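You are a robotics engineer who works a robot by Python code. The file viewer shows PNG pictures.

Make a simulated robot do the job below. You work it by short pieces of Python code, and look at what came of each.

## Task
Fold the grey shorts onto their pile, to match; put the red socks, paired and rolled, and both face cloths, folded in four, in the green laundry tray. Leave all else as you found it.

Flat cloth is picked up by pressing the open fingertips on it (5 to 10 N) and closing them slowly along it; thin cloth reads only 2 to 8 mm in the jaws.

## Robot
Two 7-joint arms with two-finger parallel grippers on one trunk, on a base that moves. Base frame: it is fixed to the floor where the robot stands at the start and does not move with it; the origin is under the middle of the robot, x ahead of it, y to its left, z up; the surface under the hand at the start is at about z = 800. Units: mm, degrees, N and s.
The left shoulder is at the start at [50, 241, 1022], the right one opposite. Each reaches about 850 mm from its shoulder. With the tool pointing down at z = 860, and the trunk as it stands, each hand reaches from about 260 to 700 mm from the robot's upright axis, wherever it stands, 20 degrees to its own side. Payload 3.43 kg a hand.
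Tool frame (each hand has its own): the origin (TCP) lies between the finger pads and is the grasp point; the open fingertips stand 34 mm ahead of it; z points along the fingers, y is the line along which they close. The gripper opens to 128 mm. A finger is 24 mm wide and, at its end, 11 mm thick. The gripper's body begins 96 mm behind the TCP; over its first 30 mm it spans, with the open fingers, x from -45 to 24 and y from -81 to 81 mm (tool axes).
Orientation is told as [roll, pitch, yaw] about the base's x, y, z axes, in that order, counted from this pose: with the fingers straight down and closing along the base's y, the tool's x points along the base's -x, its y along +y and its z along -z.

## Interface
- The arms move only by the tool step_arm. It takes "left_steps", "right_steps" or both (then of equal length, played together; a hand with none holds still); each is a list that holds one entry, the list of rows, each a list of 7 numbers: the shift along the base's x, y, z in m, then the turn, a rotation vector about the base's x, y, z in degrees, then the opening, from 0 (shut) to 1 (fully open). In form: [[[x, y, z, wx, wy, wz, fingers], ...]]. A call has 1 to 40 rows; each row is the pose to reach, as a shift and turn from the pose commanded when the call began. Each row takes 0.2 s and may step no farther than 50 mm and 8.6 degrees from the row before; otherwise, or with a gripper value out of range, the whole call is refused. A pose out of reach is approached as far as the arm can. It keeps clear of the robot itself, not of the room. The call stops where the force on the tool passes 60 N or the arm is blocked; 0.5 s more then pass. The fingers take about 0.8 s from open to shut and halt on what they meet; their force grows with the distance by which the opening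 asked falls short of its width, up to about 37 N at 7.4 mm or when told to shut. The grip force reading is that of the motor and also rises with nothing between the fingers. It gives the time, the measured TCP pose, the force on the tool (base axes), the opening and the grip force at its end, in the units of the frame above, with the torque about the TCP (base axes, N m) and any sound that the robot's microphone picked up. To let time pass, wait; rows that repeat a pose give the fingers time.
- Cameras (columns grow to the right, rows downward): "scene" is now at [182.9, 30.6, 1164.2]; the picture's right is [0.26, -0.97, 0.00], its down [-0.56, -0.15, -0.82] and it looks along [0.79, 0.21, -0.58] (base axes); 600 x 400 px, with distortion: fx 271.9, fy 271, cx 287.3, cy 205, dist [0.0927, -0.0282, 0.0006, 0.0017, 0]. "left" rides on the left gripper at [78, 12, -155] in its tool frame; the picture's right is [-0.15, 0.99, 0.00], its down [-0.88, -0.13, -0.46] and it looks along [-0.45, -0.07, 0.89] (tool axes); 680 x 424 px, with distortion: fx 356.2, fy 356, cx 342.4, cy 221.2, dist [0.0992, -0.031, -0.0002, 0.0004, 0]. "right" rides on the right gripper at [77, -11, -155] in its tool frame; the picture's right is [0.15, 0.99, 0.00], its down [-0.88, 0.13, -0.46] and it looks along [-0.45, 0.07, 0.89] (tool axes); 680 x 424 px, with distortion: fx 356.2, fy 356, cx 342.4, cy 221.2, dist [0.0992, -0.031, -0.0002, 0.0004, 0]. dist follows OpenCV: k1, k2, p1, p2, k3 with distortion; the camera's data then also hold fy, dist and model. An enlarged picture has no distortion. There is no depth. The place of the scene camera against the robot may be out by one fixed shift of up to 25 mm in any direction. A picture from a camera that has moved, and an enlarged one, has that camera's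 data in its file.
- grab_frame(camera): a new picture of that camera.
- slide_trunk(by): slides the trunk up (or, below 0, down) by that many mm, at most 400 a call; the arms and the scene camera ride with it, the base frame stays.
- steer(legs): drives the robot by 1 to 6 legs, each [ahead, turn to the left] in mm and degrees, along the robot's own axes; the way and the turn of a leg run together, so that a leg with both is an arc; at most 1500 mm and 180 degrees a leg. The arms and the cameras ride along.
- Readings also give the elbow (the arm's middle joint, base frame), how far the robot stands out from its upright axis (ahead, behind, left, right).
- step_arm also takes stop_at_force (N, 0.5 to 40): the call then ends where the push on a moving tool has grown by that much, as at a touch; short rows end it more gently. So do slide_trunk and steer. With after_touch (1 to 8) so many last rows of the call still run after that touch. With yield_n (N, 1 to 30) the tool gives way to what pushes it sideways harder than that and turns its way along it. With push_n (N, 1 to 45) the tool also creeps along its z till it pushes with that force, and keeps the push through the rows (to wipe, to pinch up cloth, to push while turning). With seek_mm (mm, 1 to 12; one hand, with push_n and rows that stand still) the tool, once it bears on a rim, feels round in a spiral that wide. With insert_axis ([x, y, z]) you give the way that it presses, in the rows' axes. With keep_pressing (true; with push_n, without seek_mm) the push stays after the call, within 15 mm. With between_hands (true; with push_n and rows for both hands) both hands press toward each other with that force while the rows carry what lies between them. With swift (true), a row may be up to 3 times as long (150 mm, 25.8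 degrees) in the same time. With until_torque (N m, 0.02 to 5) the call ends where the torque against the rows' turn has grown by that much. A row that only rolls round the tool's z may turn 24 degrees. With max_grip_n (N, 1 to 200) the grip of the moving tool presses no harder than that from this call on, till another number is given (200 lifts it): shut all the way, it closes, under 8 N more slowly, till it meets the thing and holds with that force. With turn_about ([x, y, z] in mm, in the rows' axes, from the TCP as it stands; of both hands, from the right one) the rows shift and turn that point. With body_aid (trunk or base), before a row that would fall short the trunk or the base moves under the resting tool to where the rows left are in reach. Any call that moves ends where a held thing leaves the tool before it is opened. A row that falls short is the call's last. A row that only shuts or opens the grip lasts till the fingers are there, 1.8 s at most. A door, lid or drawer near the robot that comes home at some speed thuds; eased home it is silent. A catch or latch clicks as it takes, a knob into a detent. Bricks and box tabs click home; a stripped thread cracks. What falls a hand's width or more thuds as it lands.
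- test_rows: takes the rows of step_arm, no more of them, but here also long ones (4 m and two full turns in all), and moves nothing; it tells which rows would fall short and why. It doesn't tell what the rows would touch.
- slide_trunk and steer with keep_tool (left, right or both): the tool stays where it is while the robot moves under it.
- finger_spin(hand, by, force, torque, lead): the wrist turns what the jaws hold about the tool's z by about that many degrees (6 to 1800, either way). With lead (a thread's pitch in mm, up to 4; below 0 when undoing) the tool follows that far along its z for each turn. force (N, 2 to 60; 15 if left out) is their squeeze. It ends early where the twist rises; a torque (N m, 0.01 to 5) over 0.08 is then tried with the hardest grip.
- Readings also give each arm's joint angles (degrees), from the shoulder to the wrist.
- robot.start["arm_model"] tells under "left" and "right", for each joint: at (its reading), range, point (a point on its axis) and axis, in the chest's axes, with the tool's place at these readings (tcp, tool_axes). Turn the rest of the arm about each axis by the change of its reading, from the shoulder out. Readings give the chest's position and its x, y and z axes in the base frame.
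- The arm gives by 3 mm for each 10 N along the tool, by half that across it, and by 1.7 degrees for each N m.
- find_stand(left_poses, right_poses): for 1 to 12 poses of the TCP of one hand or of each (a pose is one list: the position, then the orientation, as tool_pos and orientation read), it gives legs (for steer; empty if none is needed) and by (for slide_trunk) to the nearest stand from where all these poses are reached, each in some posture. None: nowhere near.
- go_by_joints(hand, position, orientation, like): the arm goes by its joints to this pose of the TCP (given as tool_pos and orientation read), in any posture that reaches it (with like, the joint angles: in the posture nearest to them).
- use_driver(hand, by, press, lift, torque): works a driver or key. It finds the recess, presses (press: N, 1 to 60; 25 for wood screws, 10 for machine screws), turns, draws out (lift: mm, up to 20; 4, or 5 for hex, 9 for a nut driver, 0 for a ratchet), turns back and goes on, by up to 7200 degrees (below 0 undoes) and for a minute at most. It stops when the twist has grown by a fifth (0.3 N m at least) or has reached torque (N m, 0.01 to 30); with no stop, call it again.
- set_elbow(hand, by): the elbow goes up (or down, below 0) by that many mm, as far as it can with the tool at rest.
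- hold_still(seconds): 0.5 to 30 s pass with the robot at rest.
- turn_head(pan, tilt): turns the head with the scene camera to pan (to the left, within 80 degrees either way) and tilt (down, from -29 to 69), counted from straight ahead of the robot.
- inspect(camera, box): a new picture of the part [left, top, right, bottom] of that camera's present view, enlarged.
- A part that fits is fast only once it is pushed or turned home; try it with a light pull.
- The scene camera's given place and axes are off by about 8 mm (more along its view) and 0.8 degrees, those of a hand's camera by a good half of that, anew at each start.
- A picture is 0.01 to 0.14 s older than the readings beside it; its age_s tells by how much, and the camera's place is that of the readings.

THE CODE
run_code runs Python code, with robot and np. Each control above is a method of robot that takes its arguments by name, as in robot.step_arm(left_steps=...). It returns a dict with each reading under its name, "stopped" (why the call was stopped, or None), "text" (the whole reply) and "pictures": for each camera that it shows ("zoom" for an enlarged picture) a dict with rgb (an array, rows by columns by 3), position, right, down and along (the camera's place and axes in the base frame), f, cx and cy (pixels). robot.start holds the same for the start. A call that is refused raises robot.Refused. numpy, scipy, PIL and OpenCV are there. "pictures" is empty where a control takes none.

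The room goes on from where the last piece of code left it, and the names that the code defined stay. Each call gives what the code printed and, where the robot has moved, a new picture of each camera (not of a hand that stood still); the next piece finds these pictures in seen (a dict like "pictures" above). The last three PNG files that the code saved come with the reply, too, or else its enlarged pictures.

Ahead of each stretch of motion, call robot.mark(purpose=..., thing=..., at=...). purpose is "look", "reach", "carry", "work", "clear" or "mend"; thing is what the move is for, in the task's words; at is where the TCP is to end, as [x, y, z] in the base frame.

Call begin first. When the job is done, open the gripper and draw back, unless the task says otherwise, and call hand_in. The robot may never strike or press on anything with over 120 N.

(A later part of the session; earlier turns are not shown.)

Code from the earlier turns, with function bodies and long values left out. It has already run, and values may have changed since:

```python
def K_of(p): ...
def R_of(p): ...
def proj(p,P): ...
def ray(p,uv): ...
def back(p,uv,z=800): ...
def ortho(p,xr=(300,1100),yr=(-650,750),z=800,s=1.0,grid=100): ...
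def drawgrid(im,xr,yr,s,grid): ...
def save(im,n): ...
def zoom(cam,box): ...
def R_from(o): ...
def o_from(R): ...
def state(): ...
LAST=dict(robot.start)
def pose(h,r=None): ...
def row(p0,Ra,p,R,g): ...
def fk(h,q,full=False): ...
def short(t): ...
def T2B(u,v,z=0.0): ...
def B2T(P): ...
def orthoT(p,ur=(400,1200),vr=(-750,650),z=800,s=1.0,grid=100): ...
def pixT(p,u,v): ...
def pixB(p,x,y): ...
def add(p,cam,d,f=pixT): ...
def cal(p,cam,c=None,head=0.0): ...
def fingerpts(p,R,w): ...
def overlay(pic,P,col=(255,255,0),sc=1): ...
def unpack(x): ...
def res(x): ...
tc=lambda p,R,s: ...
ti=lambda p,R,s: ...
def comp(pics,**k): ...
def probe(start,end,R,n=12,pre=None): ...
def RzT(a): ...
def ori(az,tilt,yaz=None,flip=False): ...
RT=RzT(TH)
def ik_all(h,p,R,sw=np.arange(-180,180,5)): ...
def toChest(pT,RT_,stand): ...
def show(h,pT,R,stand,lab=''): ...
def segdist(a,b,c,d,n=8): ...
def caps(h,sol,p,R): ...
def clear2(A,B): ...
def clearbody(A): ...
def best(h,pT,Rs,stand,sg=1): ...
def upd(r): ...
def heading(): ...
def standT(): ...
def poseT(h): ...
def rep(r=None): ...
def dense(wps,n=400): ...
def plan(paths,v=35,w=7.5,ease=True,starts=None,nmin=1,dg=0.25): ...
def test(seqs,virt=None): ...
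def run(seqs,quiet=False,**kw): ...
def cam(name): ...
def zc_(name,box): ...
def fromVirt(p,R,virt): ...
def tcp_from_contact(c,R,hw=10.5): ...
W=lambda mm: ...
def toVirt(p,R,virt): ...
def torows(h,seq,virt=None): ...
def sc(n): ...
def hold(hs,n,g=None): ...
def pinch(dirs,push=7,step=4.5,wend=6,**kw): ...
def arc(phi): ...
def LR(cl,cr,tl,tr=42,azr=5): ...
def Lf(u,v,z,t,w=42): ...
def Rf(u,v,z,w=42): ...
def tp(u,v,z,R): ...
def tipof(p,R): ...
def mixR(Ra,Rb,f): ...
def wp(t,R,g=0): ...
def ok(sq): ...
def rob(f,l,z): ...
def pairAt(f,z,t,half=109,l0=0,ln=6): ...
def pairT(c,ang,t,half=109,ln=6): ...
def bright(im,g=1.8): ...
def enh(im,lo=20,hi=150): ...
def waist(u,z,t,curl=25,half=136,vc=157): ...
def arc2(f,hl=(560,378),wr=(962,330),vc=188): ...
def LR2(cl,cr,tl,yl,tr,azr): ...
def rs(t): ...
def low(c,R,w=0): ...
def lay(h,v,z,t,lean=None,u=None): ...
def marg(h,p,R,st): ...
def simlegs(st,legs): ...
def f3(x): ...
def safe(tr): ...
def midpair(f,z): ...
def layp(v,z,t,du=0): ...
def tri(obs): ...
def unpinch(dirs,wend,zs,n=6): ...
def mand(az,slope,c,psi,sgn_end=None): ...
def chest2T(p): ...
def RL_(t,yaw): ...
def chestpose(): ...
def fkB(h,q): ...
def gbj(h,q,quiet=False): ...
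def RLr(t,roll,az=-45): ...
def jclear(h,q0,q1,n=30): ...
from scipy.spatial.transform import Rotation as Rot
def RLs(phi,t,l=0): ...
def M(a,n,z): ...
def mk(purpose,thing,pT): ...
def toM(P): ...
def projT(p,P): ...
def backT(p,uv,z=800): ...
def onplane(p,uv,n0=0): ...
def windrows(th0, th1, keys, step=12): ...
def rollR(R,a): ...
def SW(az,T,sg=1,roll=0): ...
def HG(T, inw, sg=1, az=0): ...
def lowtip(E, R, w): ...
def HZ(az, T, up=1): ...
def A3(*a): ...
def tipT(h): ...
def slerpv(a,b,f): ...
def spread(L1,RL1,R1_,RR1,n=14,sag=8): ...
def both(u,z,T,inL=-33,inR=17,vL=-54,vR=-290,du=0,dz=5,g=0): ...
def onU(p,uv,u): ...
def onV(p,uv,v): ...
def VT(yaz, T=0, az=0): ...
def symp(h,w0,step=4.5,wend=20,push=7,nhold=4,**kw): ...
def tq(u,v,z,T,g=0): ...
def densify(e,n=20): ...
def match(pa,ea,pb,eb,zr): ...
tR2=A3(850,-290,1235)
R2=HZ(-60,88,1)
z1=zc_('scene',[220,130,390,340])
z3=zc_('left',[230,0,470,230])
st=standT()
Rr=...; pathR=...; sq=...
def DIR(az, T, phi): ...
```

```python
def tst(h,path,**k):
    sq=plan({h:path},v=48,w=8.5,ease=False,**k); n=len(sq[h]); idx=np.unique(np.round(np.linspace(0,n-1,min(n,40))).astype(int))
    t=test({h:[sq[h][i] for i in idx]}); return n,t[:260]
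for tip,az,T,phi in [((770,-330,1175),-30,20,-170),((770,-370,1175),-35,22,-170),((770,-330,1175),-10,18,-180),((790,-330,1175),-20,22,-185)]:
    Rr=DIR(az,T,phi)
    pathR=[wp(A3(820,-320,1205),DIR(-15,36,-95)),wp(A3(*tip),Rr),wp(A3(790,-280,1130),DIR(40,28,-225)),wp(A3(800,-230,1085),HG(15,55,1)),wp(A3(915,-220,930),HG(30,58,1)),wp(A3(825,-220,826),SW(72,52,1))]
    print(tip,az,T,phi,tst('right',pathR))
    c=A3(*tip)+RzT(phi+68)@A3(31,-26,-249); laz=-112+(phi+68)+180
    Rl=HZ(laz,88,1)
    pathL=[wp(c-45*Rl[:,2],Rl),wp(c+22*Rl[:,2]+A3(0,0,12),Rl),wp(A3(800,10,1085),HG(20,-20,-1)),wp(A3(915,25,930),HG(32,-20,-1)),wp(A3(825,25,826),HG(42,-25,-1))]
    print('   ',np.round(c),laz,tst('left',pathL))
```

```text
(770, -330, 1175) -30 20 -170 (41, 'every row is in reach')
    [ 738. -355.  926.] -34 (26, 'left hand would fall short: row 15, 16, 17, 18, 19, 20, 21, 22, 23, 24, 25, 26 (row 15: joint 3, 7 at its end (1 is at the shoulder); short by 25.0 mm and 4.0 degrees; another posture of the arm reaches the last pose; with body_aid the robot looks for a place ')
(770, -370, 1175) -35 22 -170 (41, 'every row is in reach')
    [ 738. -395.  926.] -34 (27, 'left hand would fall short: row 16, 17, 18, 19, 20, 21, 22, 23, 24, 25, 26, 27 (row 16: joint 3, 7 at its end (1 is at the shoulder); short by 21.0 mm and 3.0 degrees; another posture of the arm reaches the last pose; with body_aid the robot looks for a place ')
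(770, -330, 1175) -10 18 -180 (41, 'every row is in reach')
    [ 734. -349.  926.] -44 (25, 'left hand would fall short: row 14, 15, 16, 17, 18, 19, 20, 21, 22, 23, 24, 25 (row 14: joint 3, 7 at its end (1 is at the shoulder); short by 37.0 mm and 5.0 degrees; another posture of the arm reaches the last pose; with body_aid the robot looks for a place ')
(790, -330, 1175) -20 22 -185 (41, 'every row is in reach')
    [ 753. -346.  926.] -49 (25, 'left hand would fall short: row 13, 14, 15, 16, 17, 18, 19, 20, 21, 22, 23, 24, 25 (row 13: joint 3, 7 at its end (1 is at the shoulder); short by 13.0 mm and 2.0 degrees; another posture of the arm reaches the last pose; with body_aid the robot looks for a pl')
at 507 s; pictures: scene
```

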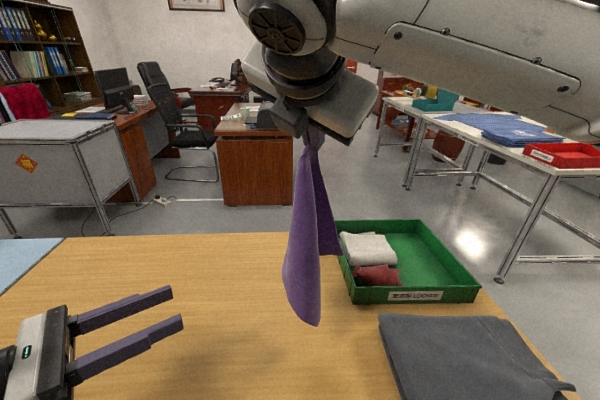

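```python
tip,az,T,phi=(790,-320,1180),-20,22,-180
c=A3(*tip)+RzT(phi+68)@A3(31,-26,-249); laz=-112+(phi+68)+180; print(c,laz)
for up,tl in [(1,88),(1,72),(1,60),(-1,76),(-1,85)]:
    sg=-1 if up==1 else 1
    Rl=HZ(laz,tl,up)
    pathL=[wp(c-45*Rl[:,2],Rl),wp(c+22*Rl[:,2]+A3(0,0,12),Rl),wp(A3(800,10,1085),HG(20,-20,sg)),wp(A3(915,25,930),HG(32,-20,sg)),wp(A3(825,25,826),HG(42,-25,sg))]
    print(up,tl,tst('left',pathL)); show('left',*pathL[1][:2],st)
show('left',*pathL[-1][:2],st)
```

```text
[ 754.28041539 -339.00292806  931.        ] -44
1 88 (25, 'left hand would fall short: row 14, 15, 16, 17, 18, 19, 20, 21, 22, 23, 24, 25 (row 14: joint 3, 7 at its end (1 is at the shoulder); short by 49.0 mm and 7.0 degrees; another posture of the arm reaches the last pose; with body_aid the robot looks for a place ')
 left sw -30 130 best 70 [ 48.  28. -89. 105. 134.  41.  99.] m 30 elb [ 261.  370. -188.]
 left sw -30 130 best 40 [  24.   22.  -59.  105.  -35.  -24. -115.] m 39 elb [ 177.  339. -266.]
1 72 (24, 'left hand would fall short: row 13, 14, 15, 16, 17, 18, 19, 20, 21, 22, 23, 24 (row 13: joint 3, 7 at its end (1 is at the shoulder); short by 43.0 mm and 5.0 degrees; another posture of the arm reaches the last pose; with body_aid the robot looks for a place ')
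 left sw -20 140 best 50 [  37.   24.  -65.  111.   -2.  -45. -132.] m 33 elb [ 232.  349. -227.]
1 60 (24, 'left hand would fall short: row 12, 13, 14, 15, 16, 17, 18, 19, 20, 21, 22, 23, 24 (row 12: joint 7 at its end (1 is at the shoulder); short by 7.0 mm and 1.0 degrees; another posture of the arm reaches the last pose; with body_aid the robot looks for a place ')
 left sw -20 150 best 60 [  51.   23.  -72.  111.   16.  -57. -132.] m 33 elb [ 281.  347. -179.]
-1 76 (40, 'left hand would fall short: row 16, 17, 18, 19, 20, 21, 22, 23, 24, 25, 26, 27, 28, 29, 30, 31, 32, 33, 34, 35, 36, 37, 38, 39, 40 (row 16: joint 3, 7 at its end (1 is at the shoulder); short by 4.0 mm and 5.0 degrees; another posture of the arm reaches the la')
 left sw -20 140 best 110 [  87.   20. -124.  111.  158.   55.  -61.] m 6 elb [346. 331. -28.]
 left sw -20 140 best 30 [ 21.  16. -49. 111.   0. -39.  26.] m 33 elb [ 169.  311. -278.]
-1 85 (40, 'left hand would fall short: row 16, 17, 18, 19, 20, 21, 22, 23, 24, 25, 26, 27, 28, 29, 30, 31, 32, 33, 34, 35, 36, 37, 38, 39, 40 (row 16: joint 3, 7 at its end (1 is at the shoulder); short by 6.0 mm and 7.0 degrees; another posture of the arm reaches the la')
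 left sw -20 130 best 80 [ 58.  28. -98. 107. 140.  46. -77.] m 24 elb [ 289.  369. -151.]
 left sw -20 130 best 30 [ 18.  17. -50. 107. -15. -24.  38.] m 37 elb [ 153.  317. -283.]
 left sw -30 160 best 50 [   7.   43.   -7.  102. -121.   55.   95.] m 42 elb [  97.  451. -225.]
 left sw -30 160 best 30 [  7.  28.   6. 102.  51. -68. -95.] m 42 elb [ 101.  387. -269.]
at 507 s; pictures: scene
```

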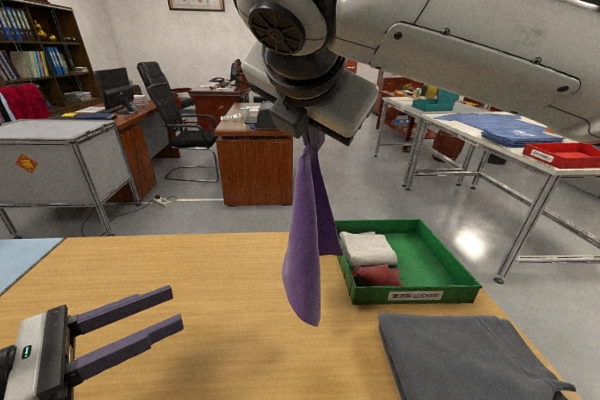

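```python
tip=A3(790,-305,1182); Rr=DIR(-15,20,-197)
pathR=[wp(A3(822,-315,1208),DIR(-15,36,-100)),wp(tip,Rr)]
rest=[wp(A3(795,-270,1130),DIR(45,30,-235)),wp(A3(800,-230,1085),HG(15,55,1)),wp(A3(915,-220,930),HG(30,58,1)),wp(A3(825,-220,826),SW(72,52,1))]
t=tst('right',pathR+rest); print(t)
assert 'every row' in t[1]
sq=plan({'right':pathR},v=20,w=6); print(len(sq['right'])); assert ok(sq)
mk('work','purple face cloth',pathR[-1][0])
r=run(sq)
upd(robot.hold_still(seconds=1.0))
z1=zc_('scene',[250,160,420,390]); z3=zc_('left',[260,0,500,240])
for z,n in ((z1,'z1'),(z3,'z3')): save(enh(z['rgb'],10,170),n+'.png')
```

```text
(42, 'every row is in reach')
28
t=513.5 stand=[ 239.1 -219.6   -5.   169.5]
  left tcp [ 718.1  -40.7 1011.1] tip [ 735.2  -70.1 1010. ] tilt 88 az -60 yaz -150 F [-1.6  0.6  2.3] w 56.4 gf 0.1 q [67, 83, -99, 113, 33, 33, -145]
  right tcp [ 778.4 -302.6 1213.7] tip [ 789.8 -305.6 1181.8] tilt 20 az -15 yaz 73 F [-0.7  0.5 -0.9] w 2.8 gf 36.9 q [115, 8, -82, 68, 90, -104, 72]
  TEXT: ["right joints allow a turn about the tool's z of: [100.0, -240.0]"]
at 515 s; pictures: scene, right, z1.png, z3.png
```

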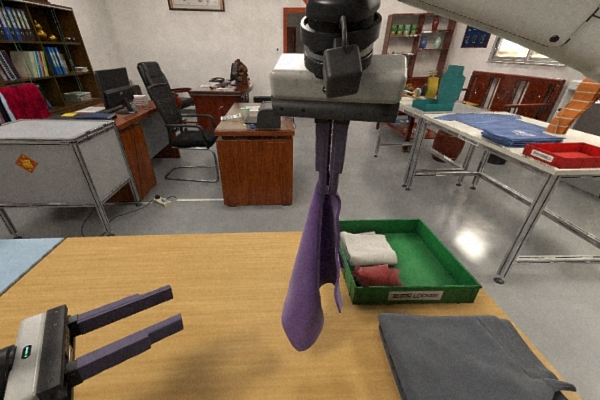

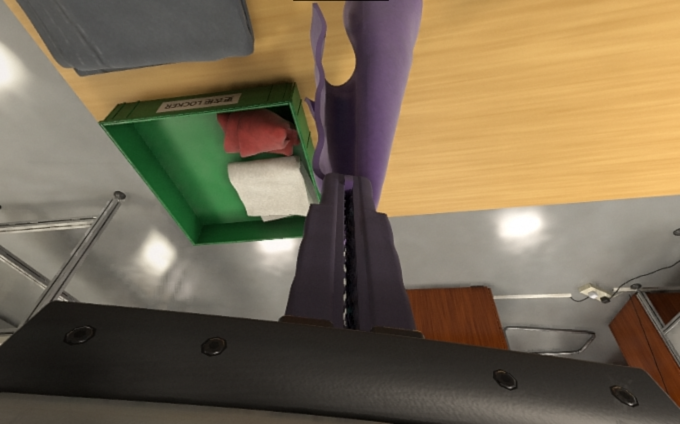

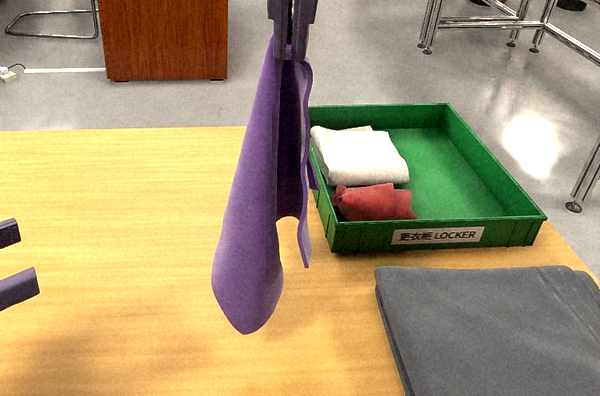

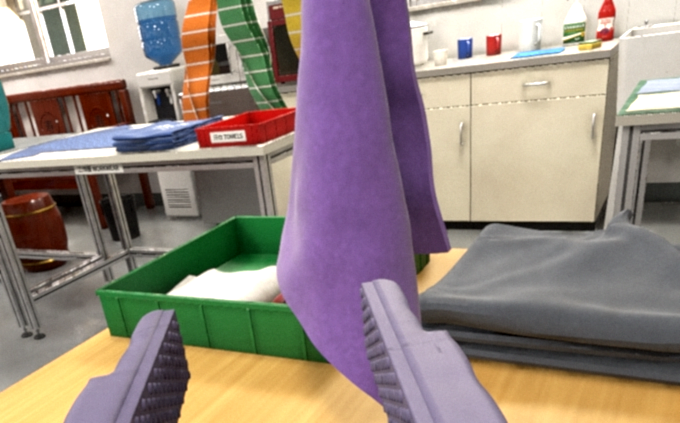

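```python
pr=cam('right'); z2=zc_('right',[280,0,400,130]); z5=zc_('scene',[300,260,370,325]); z4=zc_('left',[370,70,450,160])
for z,n in ((z2,'z2'),(z5,'z5'),(z4,'z4')): save(enh(z['rgb'],10,170),n+'.png')
C,e=tri([(z1,(307,267)),(z3,(447,250)),(pr,(315,4))]); print(C,e)
```

```text
[ 763.8 -336.1  944.7] [1.7, 1.0, 0.9]
at 518 s; pictures: z2.png, z5.png, z4.png
```

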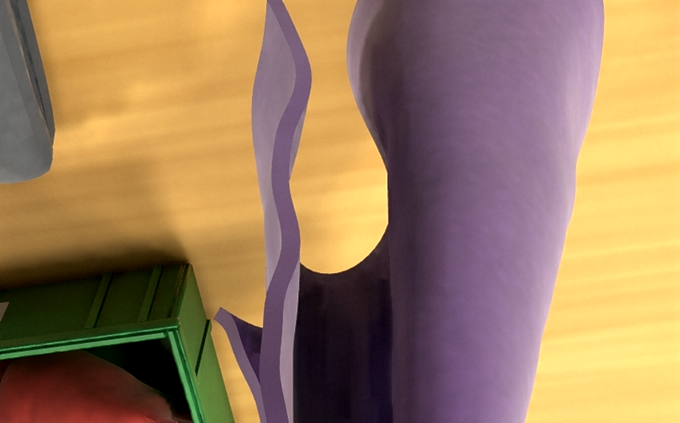

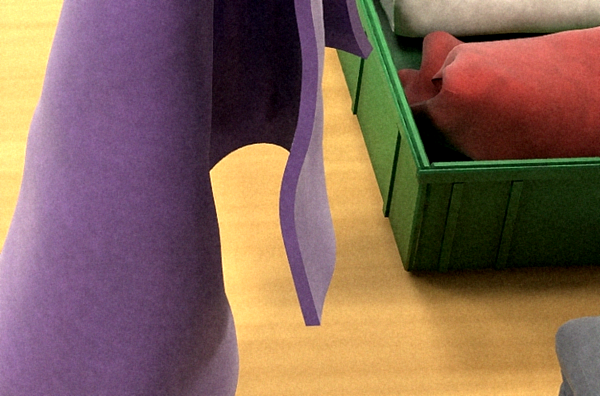

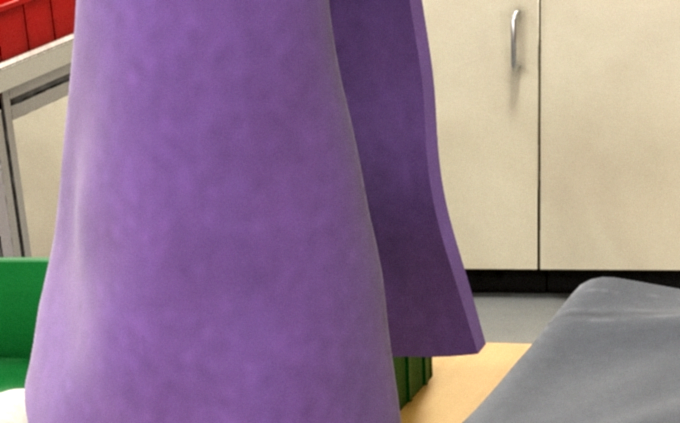

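```python
C=np.array(C); Rl=HZ(-36,77,-1)
yl=Rl[:,1]*(1 if Rl[1,1]>0 else -1)   # toward the left
gp=C+23*Rl[:,2]+A3(0,0,14)-4*yl
pre=gp-70*Rl[:,2]
pc,Rc=toChest(*wp(pre,Rl)[:2],st)
S=ik_all('left',pc,Rc)
cand=[s for s in S if s[0][5]<0 and abs(s[0][6])<120 and 20<=s[3]<=80]
for s in cand[::2]: print(np.round(s[0]),np.round(s[1]),s[3],s[4])
q0=np.array(LAST['left_joint angles']); q1=[s for s in cand if s[3]==50][0][0]
print(jclear('left',q0,q1))
for f in np.linspace(0,1,9):
    p,R=fkB('left',q0+(q1-q0)*f)[:2]; p=RT.T@p; R=RT.T@R; print(np.round(p+34*R[:,2]),np.round(p-155*R[:,2]+78*R[:,0]))
```

```text
[  9.  15. -47. 126. -14. -50.  29.] [ 113.  306. -297.] 20 17.821873907211454
[ 17.  20. -54. 126. -17. -52.  41.] [ 146.  334. -281.] 30 17.821873907211454
[ 25.  25. -62. 126. -19. -55.  51.] [ 179.  357. -258.] 40 17.821873907211454
[ 34.  29. -71. 126. -20. -58.  62.] [ 211.  373. -230.] 50 17.821873907211454
[ 43.  31. -80. 126. -21. -61.  71.] [ 243.  383. -198.] 60 17.821873907211454
[ 54.  31. -91. 126. -21. -64.  81.] [ 271.  386. -163.] 70 17.821873907211454
[  64.   31. -101.  126.  -20.  -68.   90.] [ 297.  382. -125.] 80 17.821873907211454
(51, array([[ 735.,  -70., 1010.],
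       [ 719., -153.,  939.],
       [ 707., -221.,  902.],
       [ 706., -276.,  901.],
       [ 714., -311.,  931.]]))
[ 735.  -70. 1010.] [ 642.   91. 1094.]
[ 726. -122.  964.] [ 674.   47. 1066.]
[ 716. -168.  929.] [ 693.    6. 1033.]
[ 709. -209.  906.] [698. -27. 999.]
[ 705. -246.  897.] [690. -55. 970.]
[ 706. -277.  901.] [668. -81. 947.]
[ 710. -301.  917.] [ 635. -111.  931.]
[ 717. -314.  941.] [ 597. -150.  925.]
[ 725. -314.  969.] [ 561. -196.  936.]
at 518 s; pictures: none, as the robot has not moved
```

```python
tR=tipT('right')
for tip,az,T,phi in [((800,-260,1182),10,22,-238),((800,-240,1182),20,24,-245),((810,-240,1182),0,24,-238)]:
    Rr=DIR(az,T,phi)
    pathR=[wp(A3(*tip),Rr),wp(A3(800,-230,1085),HG(15,55,1)),wp(A3(915,-220,930),HG(30,58,1)),wp(A3(825,-220,826),SW(72,52,1))]
    print(tip,az,T,phi,tst('right',pathR))
    c=A3(*tip)+RzT(phi+197)@(C-tR); laz=-27+(phi+197)
    for tl in (86,):
        Rl=HZ(laz-4,tl,1)
        pathL=[wp(c-45*Rl[:,2],Rl),wp(c+22*Rl[:,2]+A3(0,0,12),Rl),wp(A3(800,10,1085),HG(20,-20,-1)),wp(A3(915,25,930),HG(32,-20,-1)),wp(A3(825,25,826),HG(42,-25,-1))]
        print('   ',np.round(c),laz,tst('left',pathL))
```

```text
(800, -260, 1182) 10 22 -238 (24, 'every row is in reach')
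    [ 760. -266.  945.] -68 (21, 'every row is in reach')
(800, -240, 1182) 20 24 -245 (24, 'every row is in reach')
    [ 760. -241.  945.] -75 (20, 'every row is in reach')
(810, -240, 1182) 0 24 -238 (24, 'every row is in reach')
    [ 770. -246.  945.] -68 (21, 'every row is in reach')
at 518 s; pictures: scene
```

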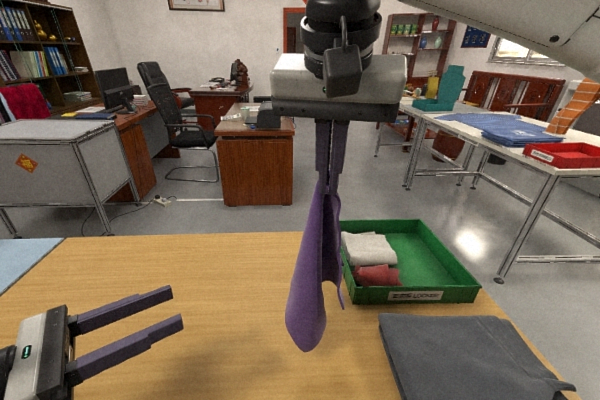

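```python
best_=None
for tip,az,T in [((790,-270,1180),-35,16),((790,-270,1180),-20,17),((800,-260,1182),0,20)]:
    Rr=DIR(az,T,-238)
    t=tst('right',[wp(A3(*tip),Rr),wp(A3(800,-230,1085),HG(15,55,1)),wp(A3(915,-220,930),HG(30,58,1)),wp(A3(825,-220,826),SW(72,52,1))]); print(tip,az,T,t)
    if 'every row' in t[1]: best_=(A3(*tip),Rr); break
tip,Rr=best_
Cp=tip+RzT(-41)@(C-tR); print(Cp)
Rl=HZ(-68,84,1)
pre=Cp-62*Rl[:,2]+A3(0,0,12)
sq=plan({'right':[wp(tip,Rr)],'left':[wp(pre,Rl,W(40))]},v=14,w=4); assert ok(sq)
mk('reach','purple face cloth',wp(Cp,Rl)[0])
r=run(sq)
upd(robot.hold_still(seconds=0.8))
uv=projT(cam('left'),Cp); z4=zc_('left',[int(uv[0]-85),int(uv[1]-90),int(uv[0]+85),int(uv[1]+40)])
uv=projT(cam('scene'),Cp); z5=zc_('scene',[int(uv[0]-70),int(uv[1]-50),int(uv[0]+50),int(uv[1]+40)])
for z,n in ((z4,'z4'),(z5,'z5')): save(enh(z['rgb'],10,170),n+'.png'); print(projT(z,Cp))
```

```text
(790, -270, 1180) -35 16 (24, 'every row is in reach')
[ 750.20503284 -275.93023465  942.68428981]
t=521.5 stand=[ 239.1 -219.6   -5.   169.4]
  left tcp [ 714.5 -187.   965.1] tip [ 727.1 -218.4  961.4] tilt 84 az -68 yaz -158 F [-1.   1.5  1.1] w 40.0 gf 0.0 q [58, 61, -91, 111, 33, 16, -151]
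  right tcp [ 782.6 -264.6 1212.8] tip [ 790.4 -269.9 1180.1] tilt 16 az -34 yaz 33 F [-0.1  0.5 -0.2] w 2.7 gf 37.0 q [117, -6, -84, 47, 91, -108, 105]
  TEXT: ["left joints allow a turn about the tool's z of: [110.0, -350.0]", "right joints allow a turn about the tool's z of: [60.0, -270.0]"]
[341.74423768 294.02471532]
[345.06845909 227.21699796]
at 523 s; pictures: scene, right, left, z4.png, z5.png
```

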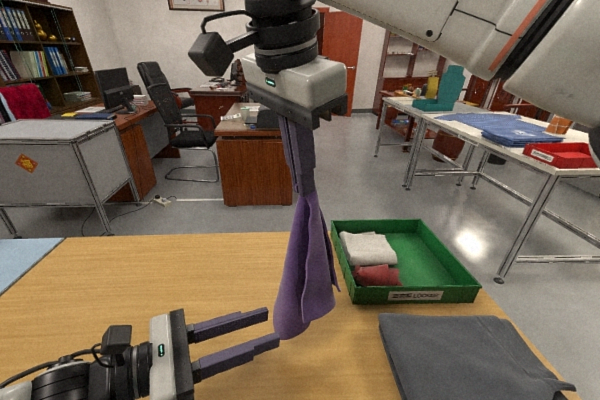

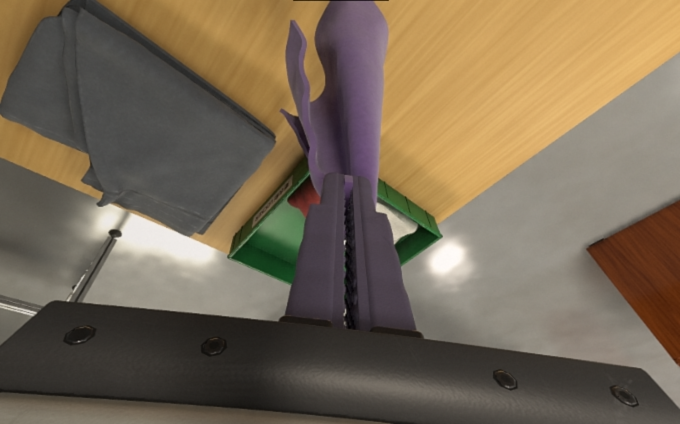

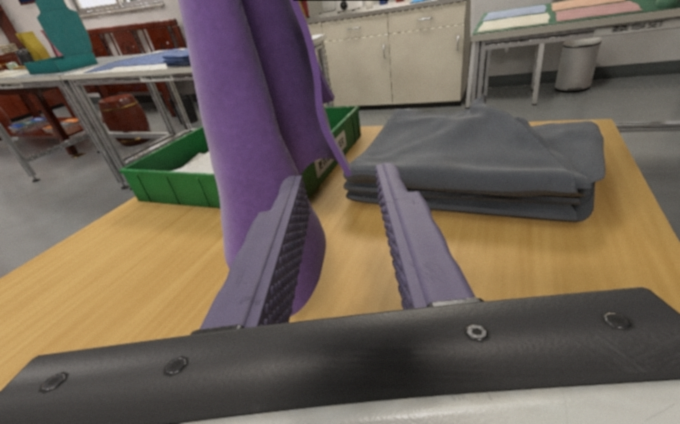

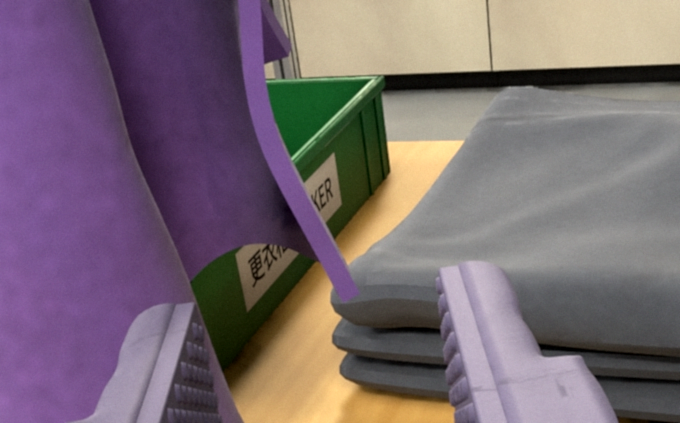

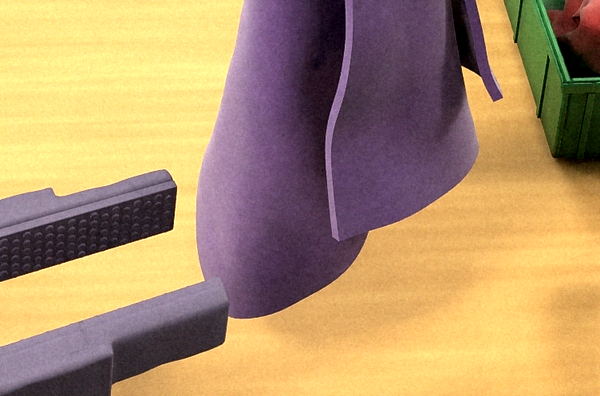

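```python
C3,e=tri([(z4,(348,300)),(z5,(337,239))]); C3=np.array(C3); print(C3,e)
yl=Rl[:,1]
gp=C3+23*Rl[:,2]+A3(0,0,13)
print(gp)
sq=plan({'left':[wp(gp-30*Rl[:,2],Rl,W(32)),wp(gp,Rl,W(31))]},v=13,w=4,dg=0.1)
sq['left']+=[wp(gp,Rl,W(w)) for w in (22,13)]+[wp(gp,Rl,0.0)]*2
assert ok(sq)
r=run(sq)
uv=projT(cam('scene'),Cp); z5=zc_('scene',[int(uv[0]-70),int(uv[1]-50),int(uv[0]+50),int(uv[1]+40)]); save(enh(z5['rgb'],10,170),'z5.png')
```

```text
[ 746.4 -272.3  942.6] [1.1, 1.1]
[ 754.96875256 -293.50840682  953.19584534]
t=531.1 stand=[ 239.1 -219.6   -5.   169.4]
  left tcp [ 742.2 -262.6  955.7] tip [ 754.9 -293.9  952.3] tilt 84 az -68 yaz -158 F [-1.3  0.7  1. ] w 3.6 gf 6.0 q [53, 46, -83, 103, 32, 8, -152]
  right tcp [ 782.6 -264.6 1212.7] tip [ 790.3 -269.9 1180. ] tilt 16 az -35 yaz 33 F [-0.3  0.5 -0.7] w 2.7 gf 37.1 q [117, -6, -84, 47, 91, -108, 105]
  TEXT: ["left joints allow a turn about the tool's z of: [110.0, -360.0]"]
at 531 s; pictures: scene, left, z5.png
```

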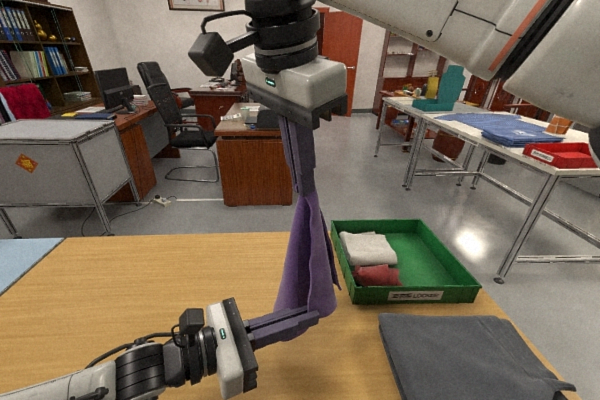

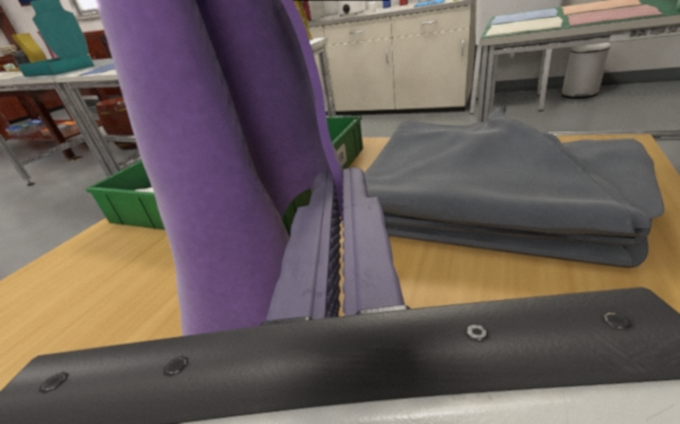

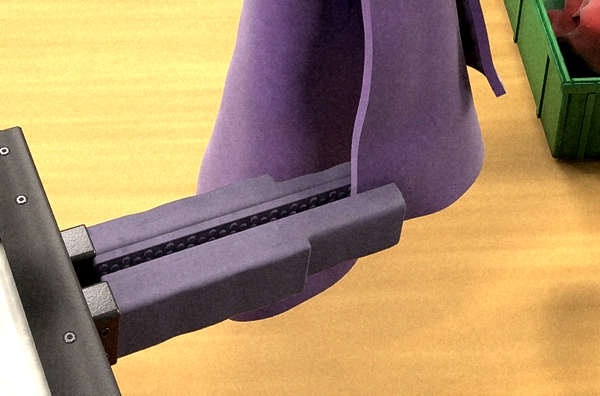

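```python
sq=spread(A3(812,14,1090),HG(20,-17,-1),A3(812,-223,1101),HG(15,62,1),n=20,sag=8)
rest={'left':[wp(A3(915,18,930),HG(32,-17,-1)),wp(A3(838,18,826),HG(42,-17,-1))],'right':[wp(A3(915,-222,940),HG(30,62,1)),wp(A3(827,-222,826),SW(75,52,1))]}
s2=plan(rest,v=45,w=8,ease=False,starts={h:sq[h][-1] for h in sq})
print(len(s2['left']),test({h:sq[h]+s2[h] for h in sq}))
assert ok(sq)
mk('work','purple face cloth',sq['left'][-1][0])
r=run(sq)
upd(robot.turn_head(pan=15,tilt=32))
ps=cam('scene'); z1=zc_('scene',[180,170,400,350]); save(enh(z1['rgb'],10,200),'z1.png')
```

```text
12 every row is in reach
t=535.5 stand=[ 239.1 -219.6   -5.   169.5]
  left tcp [ 801.4   24.2 1121.6] tip [ 812.5   14.4 1091. ] tilt 26 az -41 yaz -180 F [-0.5 -1.4  0.7] w 3.6 gf 5.9 q [138, 55, -130, 94, -62, 65, -59]
  right tcp [ 807.6 -252.8 1116.6] tip [ 811.7 -222.7 1101.3] tilt 63 az 82 yaz -0 F [-2.   1.1  0.9] w 2.7 gf 36.8 q [76, 26, -59, 74, 116, -64, 114]
  TEXT: ["left joints allow a turn about the tool's z of: [110.0, -230.0]", "right joints allow a turn about the tool's z of: [60.0, -290.0]"]
at 537 s; pictures: scene, right, left, z1.png
```

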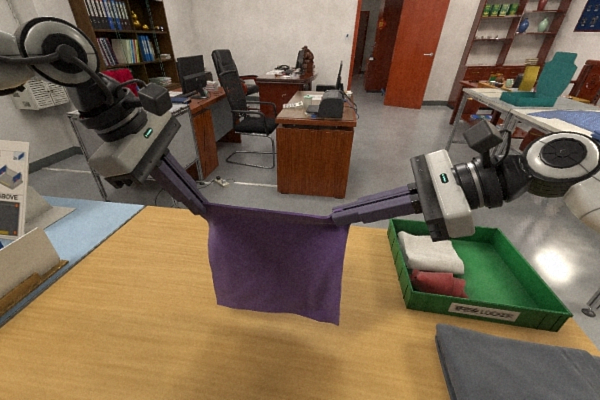

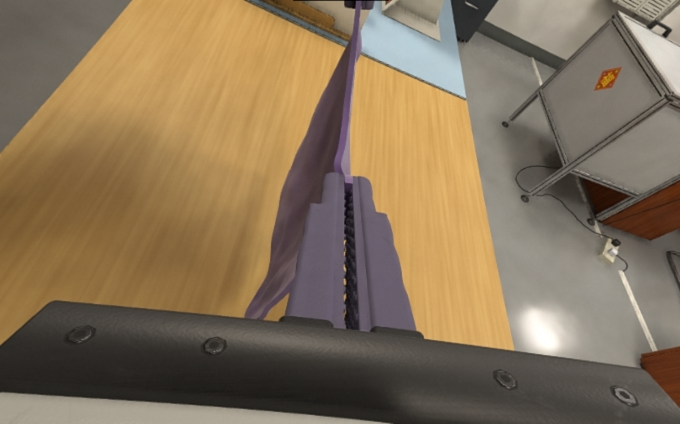

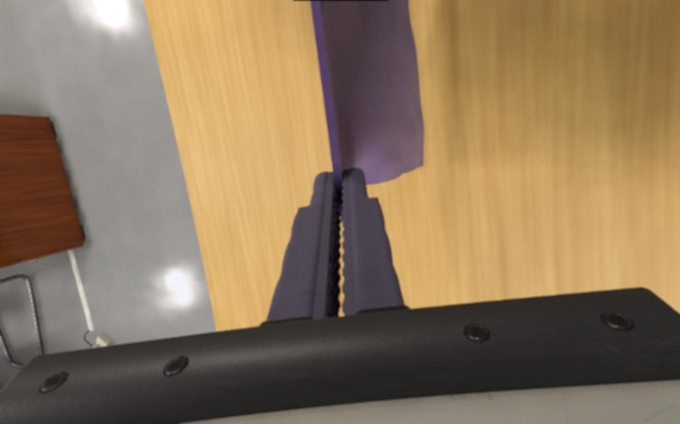

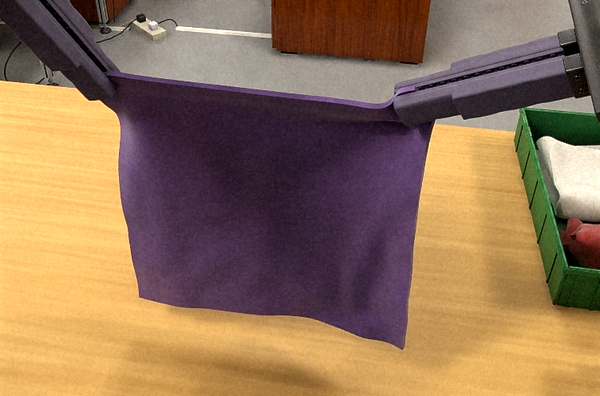

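```python
pl=cam('left'); print(tri([(z1,(140,297)),(pl,(423,165))]), onU(z1,(404,349),795))
def both2(u,z,T,du=0,dz=-9,vL=14,vR=-222):
    return wp(A3(u+du,vL,z+dz),HG(T,-17,-1)), wp(A3(u,vR,z),HG(T,62,1))
K=[both2(818,1076,19),both2(838,1058,20),both2(866,1033,23),both2(905,987,28),both2(936,943,32)]
sq=plan({'left':[k[0] for k in K],'right':[k[1] for k in K]},v=14,w=4)
assert ok(sq)
mk('work','purple face cloth',K[-1][1][0])
r=run(sq)
ps=cam('scene'); pr=cam('right'); pl=cam('left')
z1=zc_('scene',[190,215,380,335]); save(enh(z1['rgb'],10,200),'z1.png')
```

```text
(array([814.5,  21.7, 828.9]), [0.2, 0.2]) [ 795.         -250.99551917  834.1540864 ]
TEST: right hand would fall short: row 15, 16 (row 15: the arm is stretched; short by 3.0 mm and 0.0 degrees; the last pose is in reach with the trunk moved by -50.0 mm; with body_aid the robot looks for a place from which the rows are in reach)
Traceback (most recent call last):
  File "code190", line 7, in <module>
    assert ok(sq)
           ~~^^^^
AssertionError
at 539 s; pictures: scene
```

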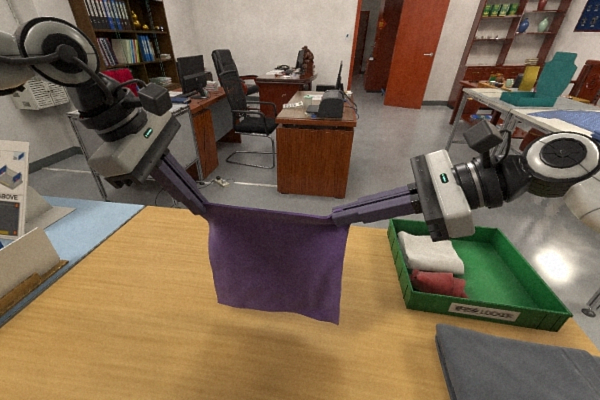

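```python
def both2(u,z,T,inR,du=0,dz=-9,vL=14,vR=-222):
    return wp(A3(u+du,vL,z+dz),HG(T,-17,-1)), wp(A3(u,vR,z),HG(T,inR,1))
K=[both2(817,1074,19,61),both2(836,1056,21,60),both2(864,1031,25,58),both2(902,986,31,56),both2(932,943,36,54)]
sq=plan({'left':[k[0] for k in K],'right':[k[1] for k in K]},v=14,w=4)
assert ok(sq)
mk('work','purple face cloth',K[-1][1][0])
r=run(sq)
ps=cam('scene'); pr=cam('right'); pl=cam('left')
z1=zc_('scene',[190,215,380,335]); save(enh(z1['rgb'],10,200),'z1.png')
```

```text
t=542.3 stand=[ 239.1 -219.6   -5.   169.3]
  left tcp [913.   23.3 960. ] tip [932.   13.3 933.7] tilt 39 az -28 yaz 180 F [-0.7 -2.4  1.4] w 3.6 gf 5.6 q [105, 52, -122, 84, -83, 32, -60]
  right tcp [ 920.9 -249.6  959.5] tip [ 932.6 -222.1  943.3] tilt 62 az 67 yaz -0 F [-3.4  2.4  0.7] w 2.7 gf 37.0 q [67, 10, -57, 42, 107, -54, 73]
  TEXT: ["left joints allow a turn about the tool's z of: [110.0, -240.0]", "right joints allow a turn about the tool's z of: [100.0, -240.0]"]
at 542 s; pictures: scene, right, left, z1.png
```

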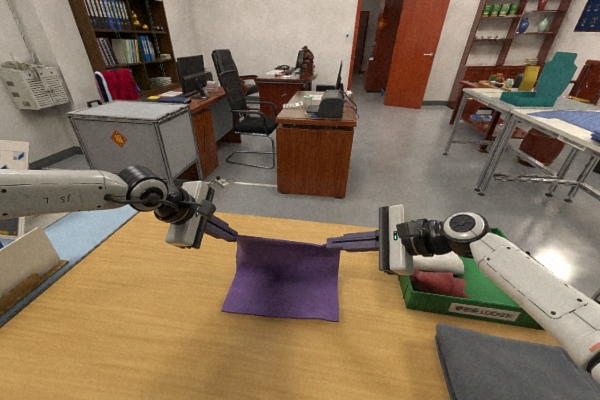

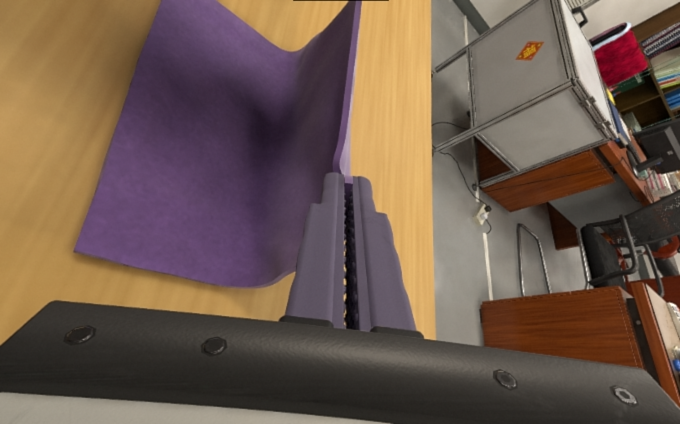

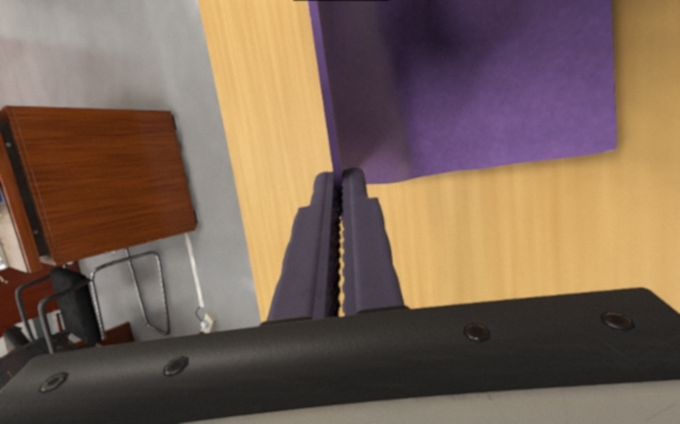

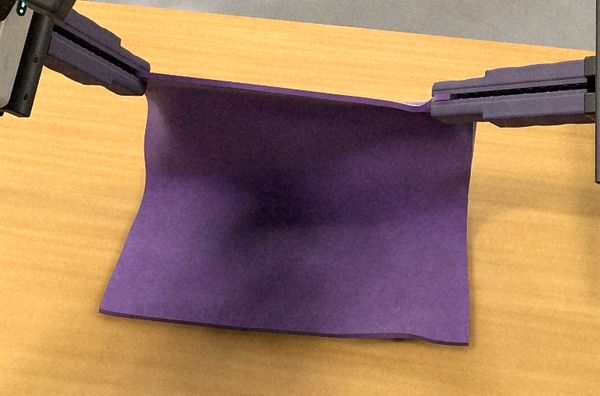

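```python
print('L',tri([(z1,(99,309)),(pl,(616,149))]),backT(pl,(616,149),805),backT(z1,(99,309),805))
print('R',tri([(z1,(469,342)),(pr,(75,250))]),backT(pr,(75,250),806),backT(z1,(469,342),806))
for uv in [(150,73),(146,95),(300,88),(415,103),(447,96),(474,125),(470,170),(146,180)]: print(uv,np.round(onU(z1,uv,928)))
print(tipT('left'),tipT('right'))
```

```text
L (array([819.9,  17.6, 802.1]), [0.3, 0.3]) [819.81913179  17.10310821 805.        ] [817.67571441  16.63621542 805.        ]
R (array([ 836.8, -255.6,  803.9]), [1.9, 1.9]) [ 837.51577738 -254.45953542  806.        ] [ 834.00757828 -256.95526883  806.        ]
(150, 73) [928.  -0. 945.]
(146, 95) [928.   5. 923.]
(300, 88) [ 928. -117.  946.]
(415, 103) [ 928. -203.  943.]
(447, 96) [ 928. -226.  953.]
(474, 125) [ 928. -248.  929.]
(470, 170) [ 928. -250.  884.]
(146, 180) [928.  14. 830.]
[932.00475885  13.30844065 933.67733545] [ 932.56344471 -222.08371952  943.34135717]
at 542 s; pictures: none, as the robot has not moved
```

```python
RRf=SW(72,52,1); RLf=HG(42,-17,-1); RR0=poseT('right')[1]
pathL=[wp(A3(912,11,906),HG(38,-17,-1)),wp(A3(884,8,872),HG(40,-17,-1)),wp(A3(862,6,843),RLf),wp(A3(847,5,824),RLf)]
pathR=[wp(A3(913,-224,913),mixR(RR0,RRf,0.3)),wp(A3(887,-227,877),mixR(RR0,RRf,0.6)),wp(A3(866,-229,846),mixR(RR0,RRf,0.85)),wp(A3(851,-230,826),RRf)]
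sq={'left':[],'right':[]}; prevL=(poseT('left')+(0,)); prevR=(poseT('right')+(0,))
for a,b,n in zip(pathL,pathR,(4,4,3,4)):
    for i in range(1,n+1):
        for h,p0,p1 in (('left',prevL,a),('right',prevR,b)):
            f=i/n; t0=p0[0]+34*p0[1][:,2]; t1=p1[0]+34*p1[1][:,2]; sq[h].append(wp(t0+(t1-t0)*f,mixR(p0[1],p1[1],f)))
    prevL,prevR=a,b
print(max(np.degrees(Rot.from_matrix(b[1]@a[1].T).magnitude()) for a,b in zip(sq['right'][:-1],sq['right'][1:])))
assert ok(sq)
mk('work','purple face cloth',pathR[-1][0])
r=run(sq)
ps=cam('scene'); pr=cam('right'); pl=cam('left')
z1=zc_('scene',[190,235,380,345]); save(enh(z1['rgb'],10,200),'z1.png')
```

```text
4.339898414337154
t=545.9 stand=[ 239.1 -219.6   -5.   170. ]
  left tcp [825.2  15.8 848.1] tip [847.    5.9 823.9] tilt 45 az -24 yaz -180 F [-1.1  0.3  0.9] w 3.6 gf 5.7 q [83, 63, -114, 103, -144, 25, -14]
  right tcp [ 842.4 -255.7  846.7] tip [ 850.9 -230.2  825.9] tilt 52 az 72 yaz 72 F [-2.2  1.1  0.8] w 2.7 gf 37.5 q [56, 17, -62, 58, 98, -51, 29]
  TEXT: ["left joints allow a turn about the tool's z of: [190.0, -290.0]", "right joints allow a turn about the tool's z of: [160.0, -200.0]"]
at 546 s; pictures: scene, right, left, z1.png
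```

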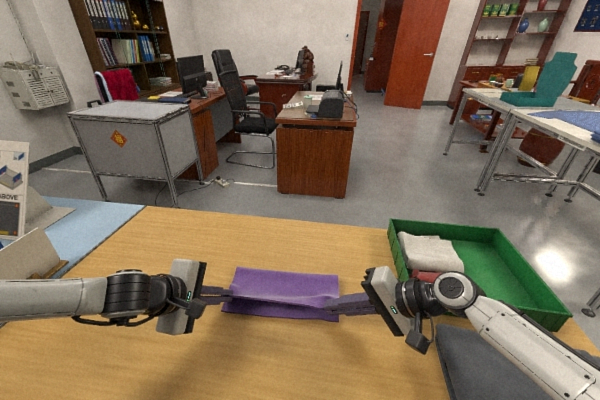

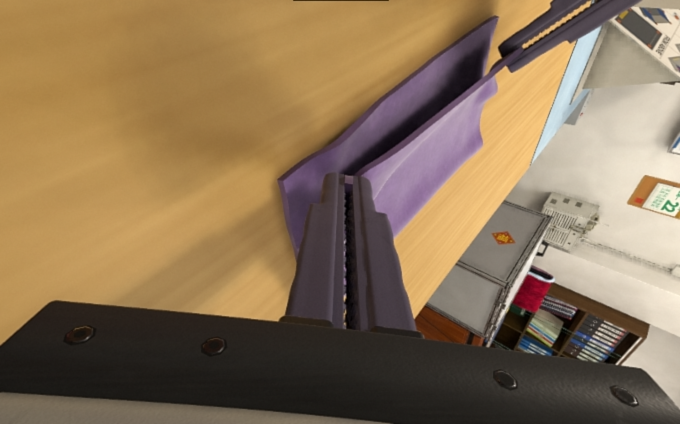

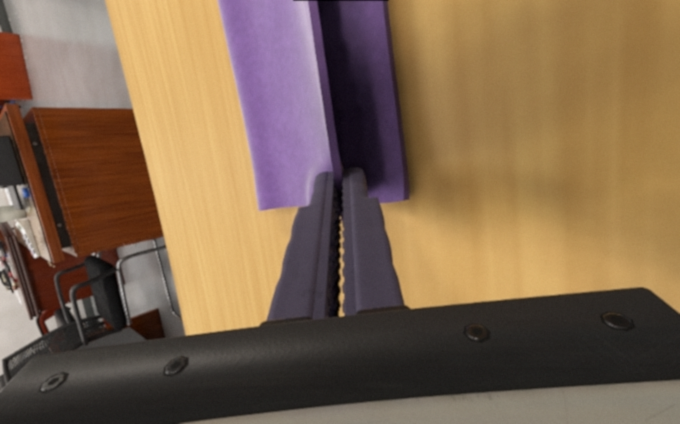

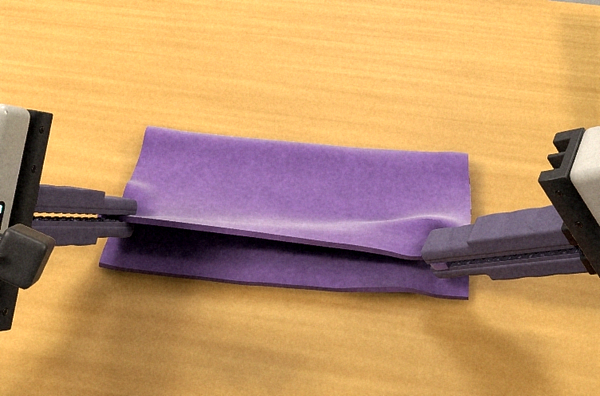

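```python
for uv in [(140,216),(200,222),(280,235),(360,249),(415,259)]: print(uv,[np.round(backT(z1,uv,zz)) for zz in (826,832,838)])
print('bottom',[np.round(backT(z1,uv,805)) for uv in [(99,265),(200,277),(280,284),(360,287),(468,295)]])
print(backT(pl,(405,199),805),backT(pr,(279,181),806))
print('fold',backT(z1,(147,127),820),backT(z1,(468,153),820))
```

```text
(140, 216) [array([848.,  -7., 826.]), array([843.,  -9., 832.]), array([838., -12., 838.])]
(200, 222) [array([850., -54., 826.]), array([845., -55., 832.]), array([840., -57., 838.])]
(280, 235) [array([ 848., -116.,  826.]), array([ 843., -117.,  832.]), array([ 839., -118.,  838.])]
(360, 249) [array([ 846., -176.,  826.]), array([ 841., -176.,  832.]), array([ 836., -177.,  838.])]
(415, 259) [array([ 843., -216.,  826.]), array([ 839., -216.,  832.]), array([ 834., -216.,  838.])]
bottom [array([816.,  16., 805.]), array([818., -61., 805.]), array([ 822., -120.,  805.]), array([ 829., -178.,  805.]), array([ 835., -256.,  805.])]
[819.81284569  16.32919378 805.        ] [ 834.24357329 -257.8750843   806.        ]
fold [945.94502253  20.06652475 820.        ] [ 961.08435318 -254.12261398  820.        ]
at 546 s; pictures: none, as the robot has not moved
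```

```python
tl=A3(847,5,824); tr_=A3(851,-230,826)
dR=A3(-np.cos(np.radians(72)),-np.sin(np.radians(72)),0)
pathL=[wp(tl+A3(2,0,4),RLf,W(16)),wp(tl+A3(-17,20,8),RLf,W(20)),wp(tl+A3(-40,40,35),RLf,W(30)),wp(A3(770,40,960),HG(35,-28,-1),W(50))]
pathR=[wp(tr_+A3(0,1,5),RRf,W(16)),wp(tr_+26*dR+A3(0,0,9),RRf,W(20)),wp(tr_+45*dR+A3(0,0,36),RRf,W(30)),wp(A3(845,-235,905),mixR(RRf,VT(90,18),0.6),W(60))]
s1=plan({'left':pathL[:1],'right':pathR[:1]},dg=0.05,ease=False)
s2=plan({'left':pathL[1:3],'right':pathR[1:3]},v=11,ease=False,starts={'left':pathL[0],'right':pathR[0]})
s3=plan({'left':pathL[3:],'right':pathR[3:]},v=25,w=7.5,starts={'left':pathL[2],'right':pathR[2]})
sq={h:s1[h]+s2[h]+s3[h] for h in s1}; assert ok(sq)
mk('clear','purple face cloth',pathR[-1][0])
r=run(sq)
ps=cam('scene'); pr=cam('right'); pl=cam('left')
z1=zc_('scene',[190,235,380,345]); save(enh(z1['rgb'],10,200),'z1.png')
```

```text
t=549.8 stand=[ 239.1 -219.6   -5.   169.3]
  left tcp [752.4  55.6 985. ] tip [769.7  39.5 960.5] tilt 44 az -43 yaz -180 F [-1.2 -0.7  0.6] w 48.6 gf 0.2 q [108, 86, -116, 115, -82, 39, -70]
  right tcp [ 836.1 -246.4  936.5] tip [ 845.2 -235.1  905.7] tilt 25 az 51 yaz 86 F [-1.5  0.2 -0.5] w 61.0 gf 0.0 q [78, 12, -78, 69, 76, -69, 56]
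  TEXT: ["left joints allow a turn about the tool's z of: [100.0, -240.0]", "right joints allow a turn about the tool's z of: [120.0, -220.0]"]
at 550 s; pictures: scene, right, left, z1.png
```

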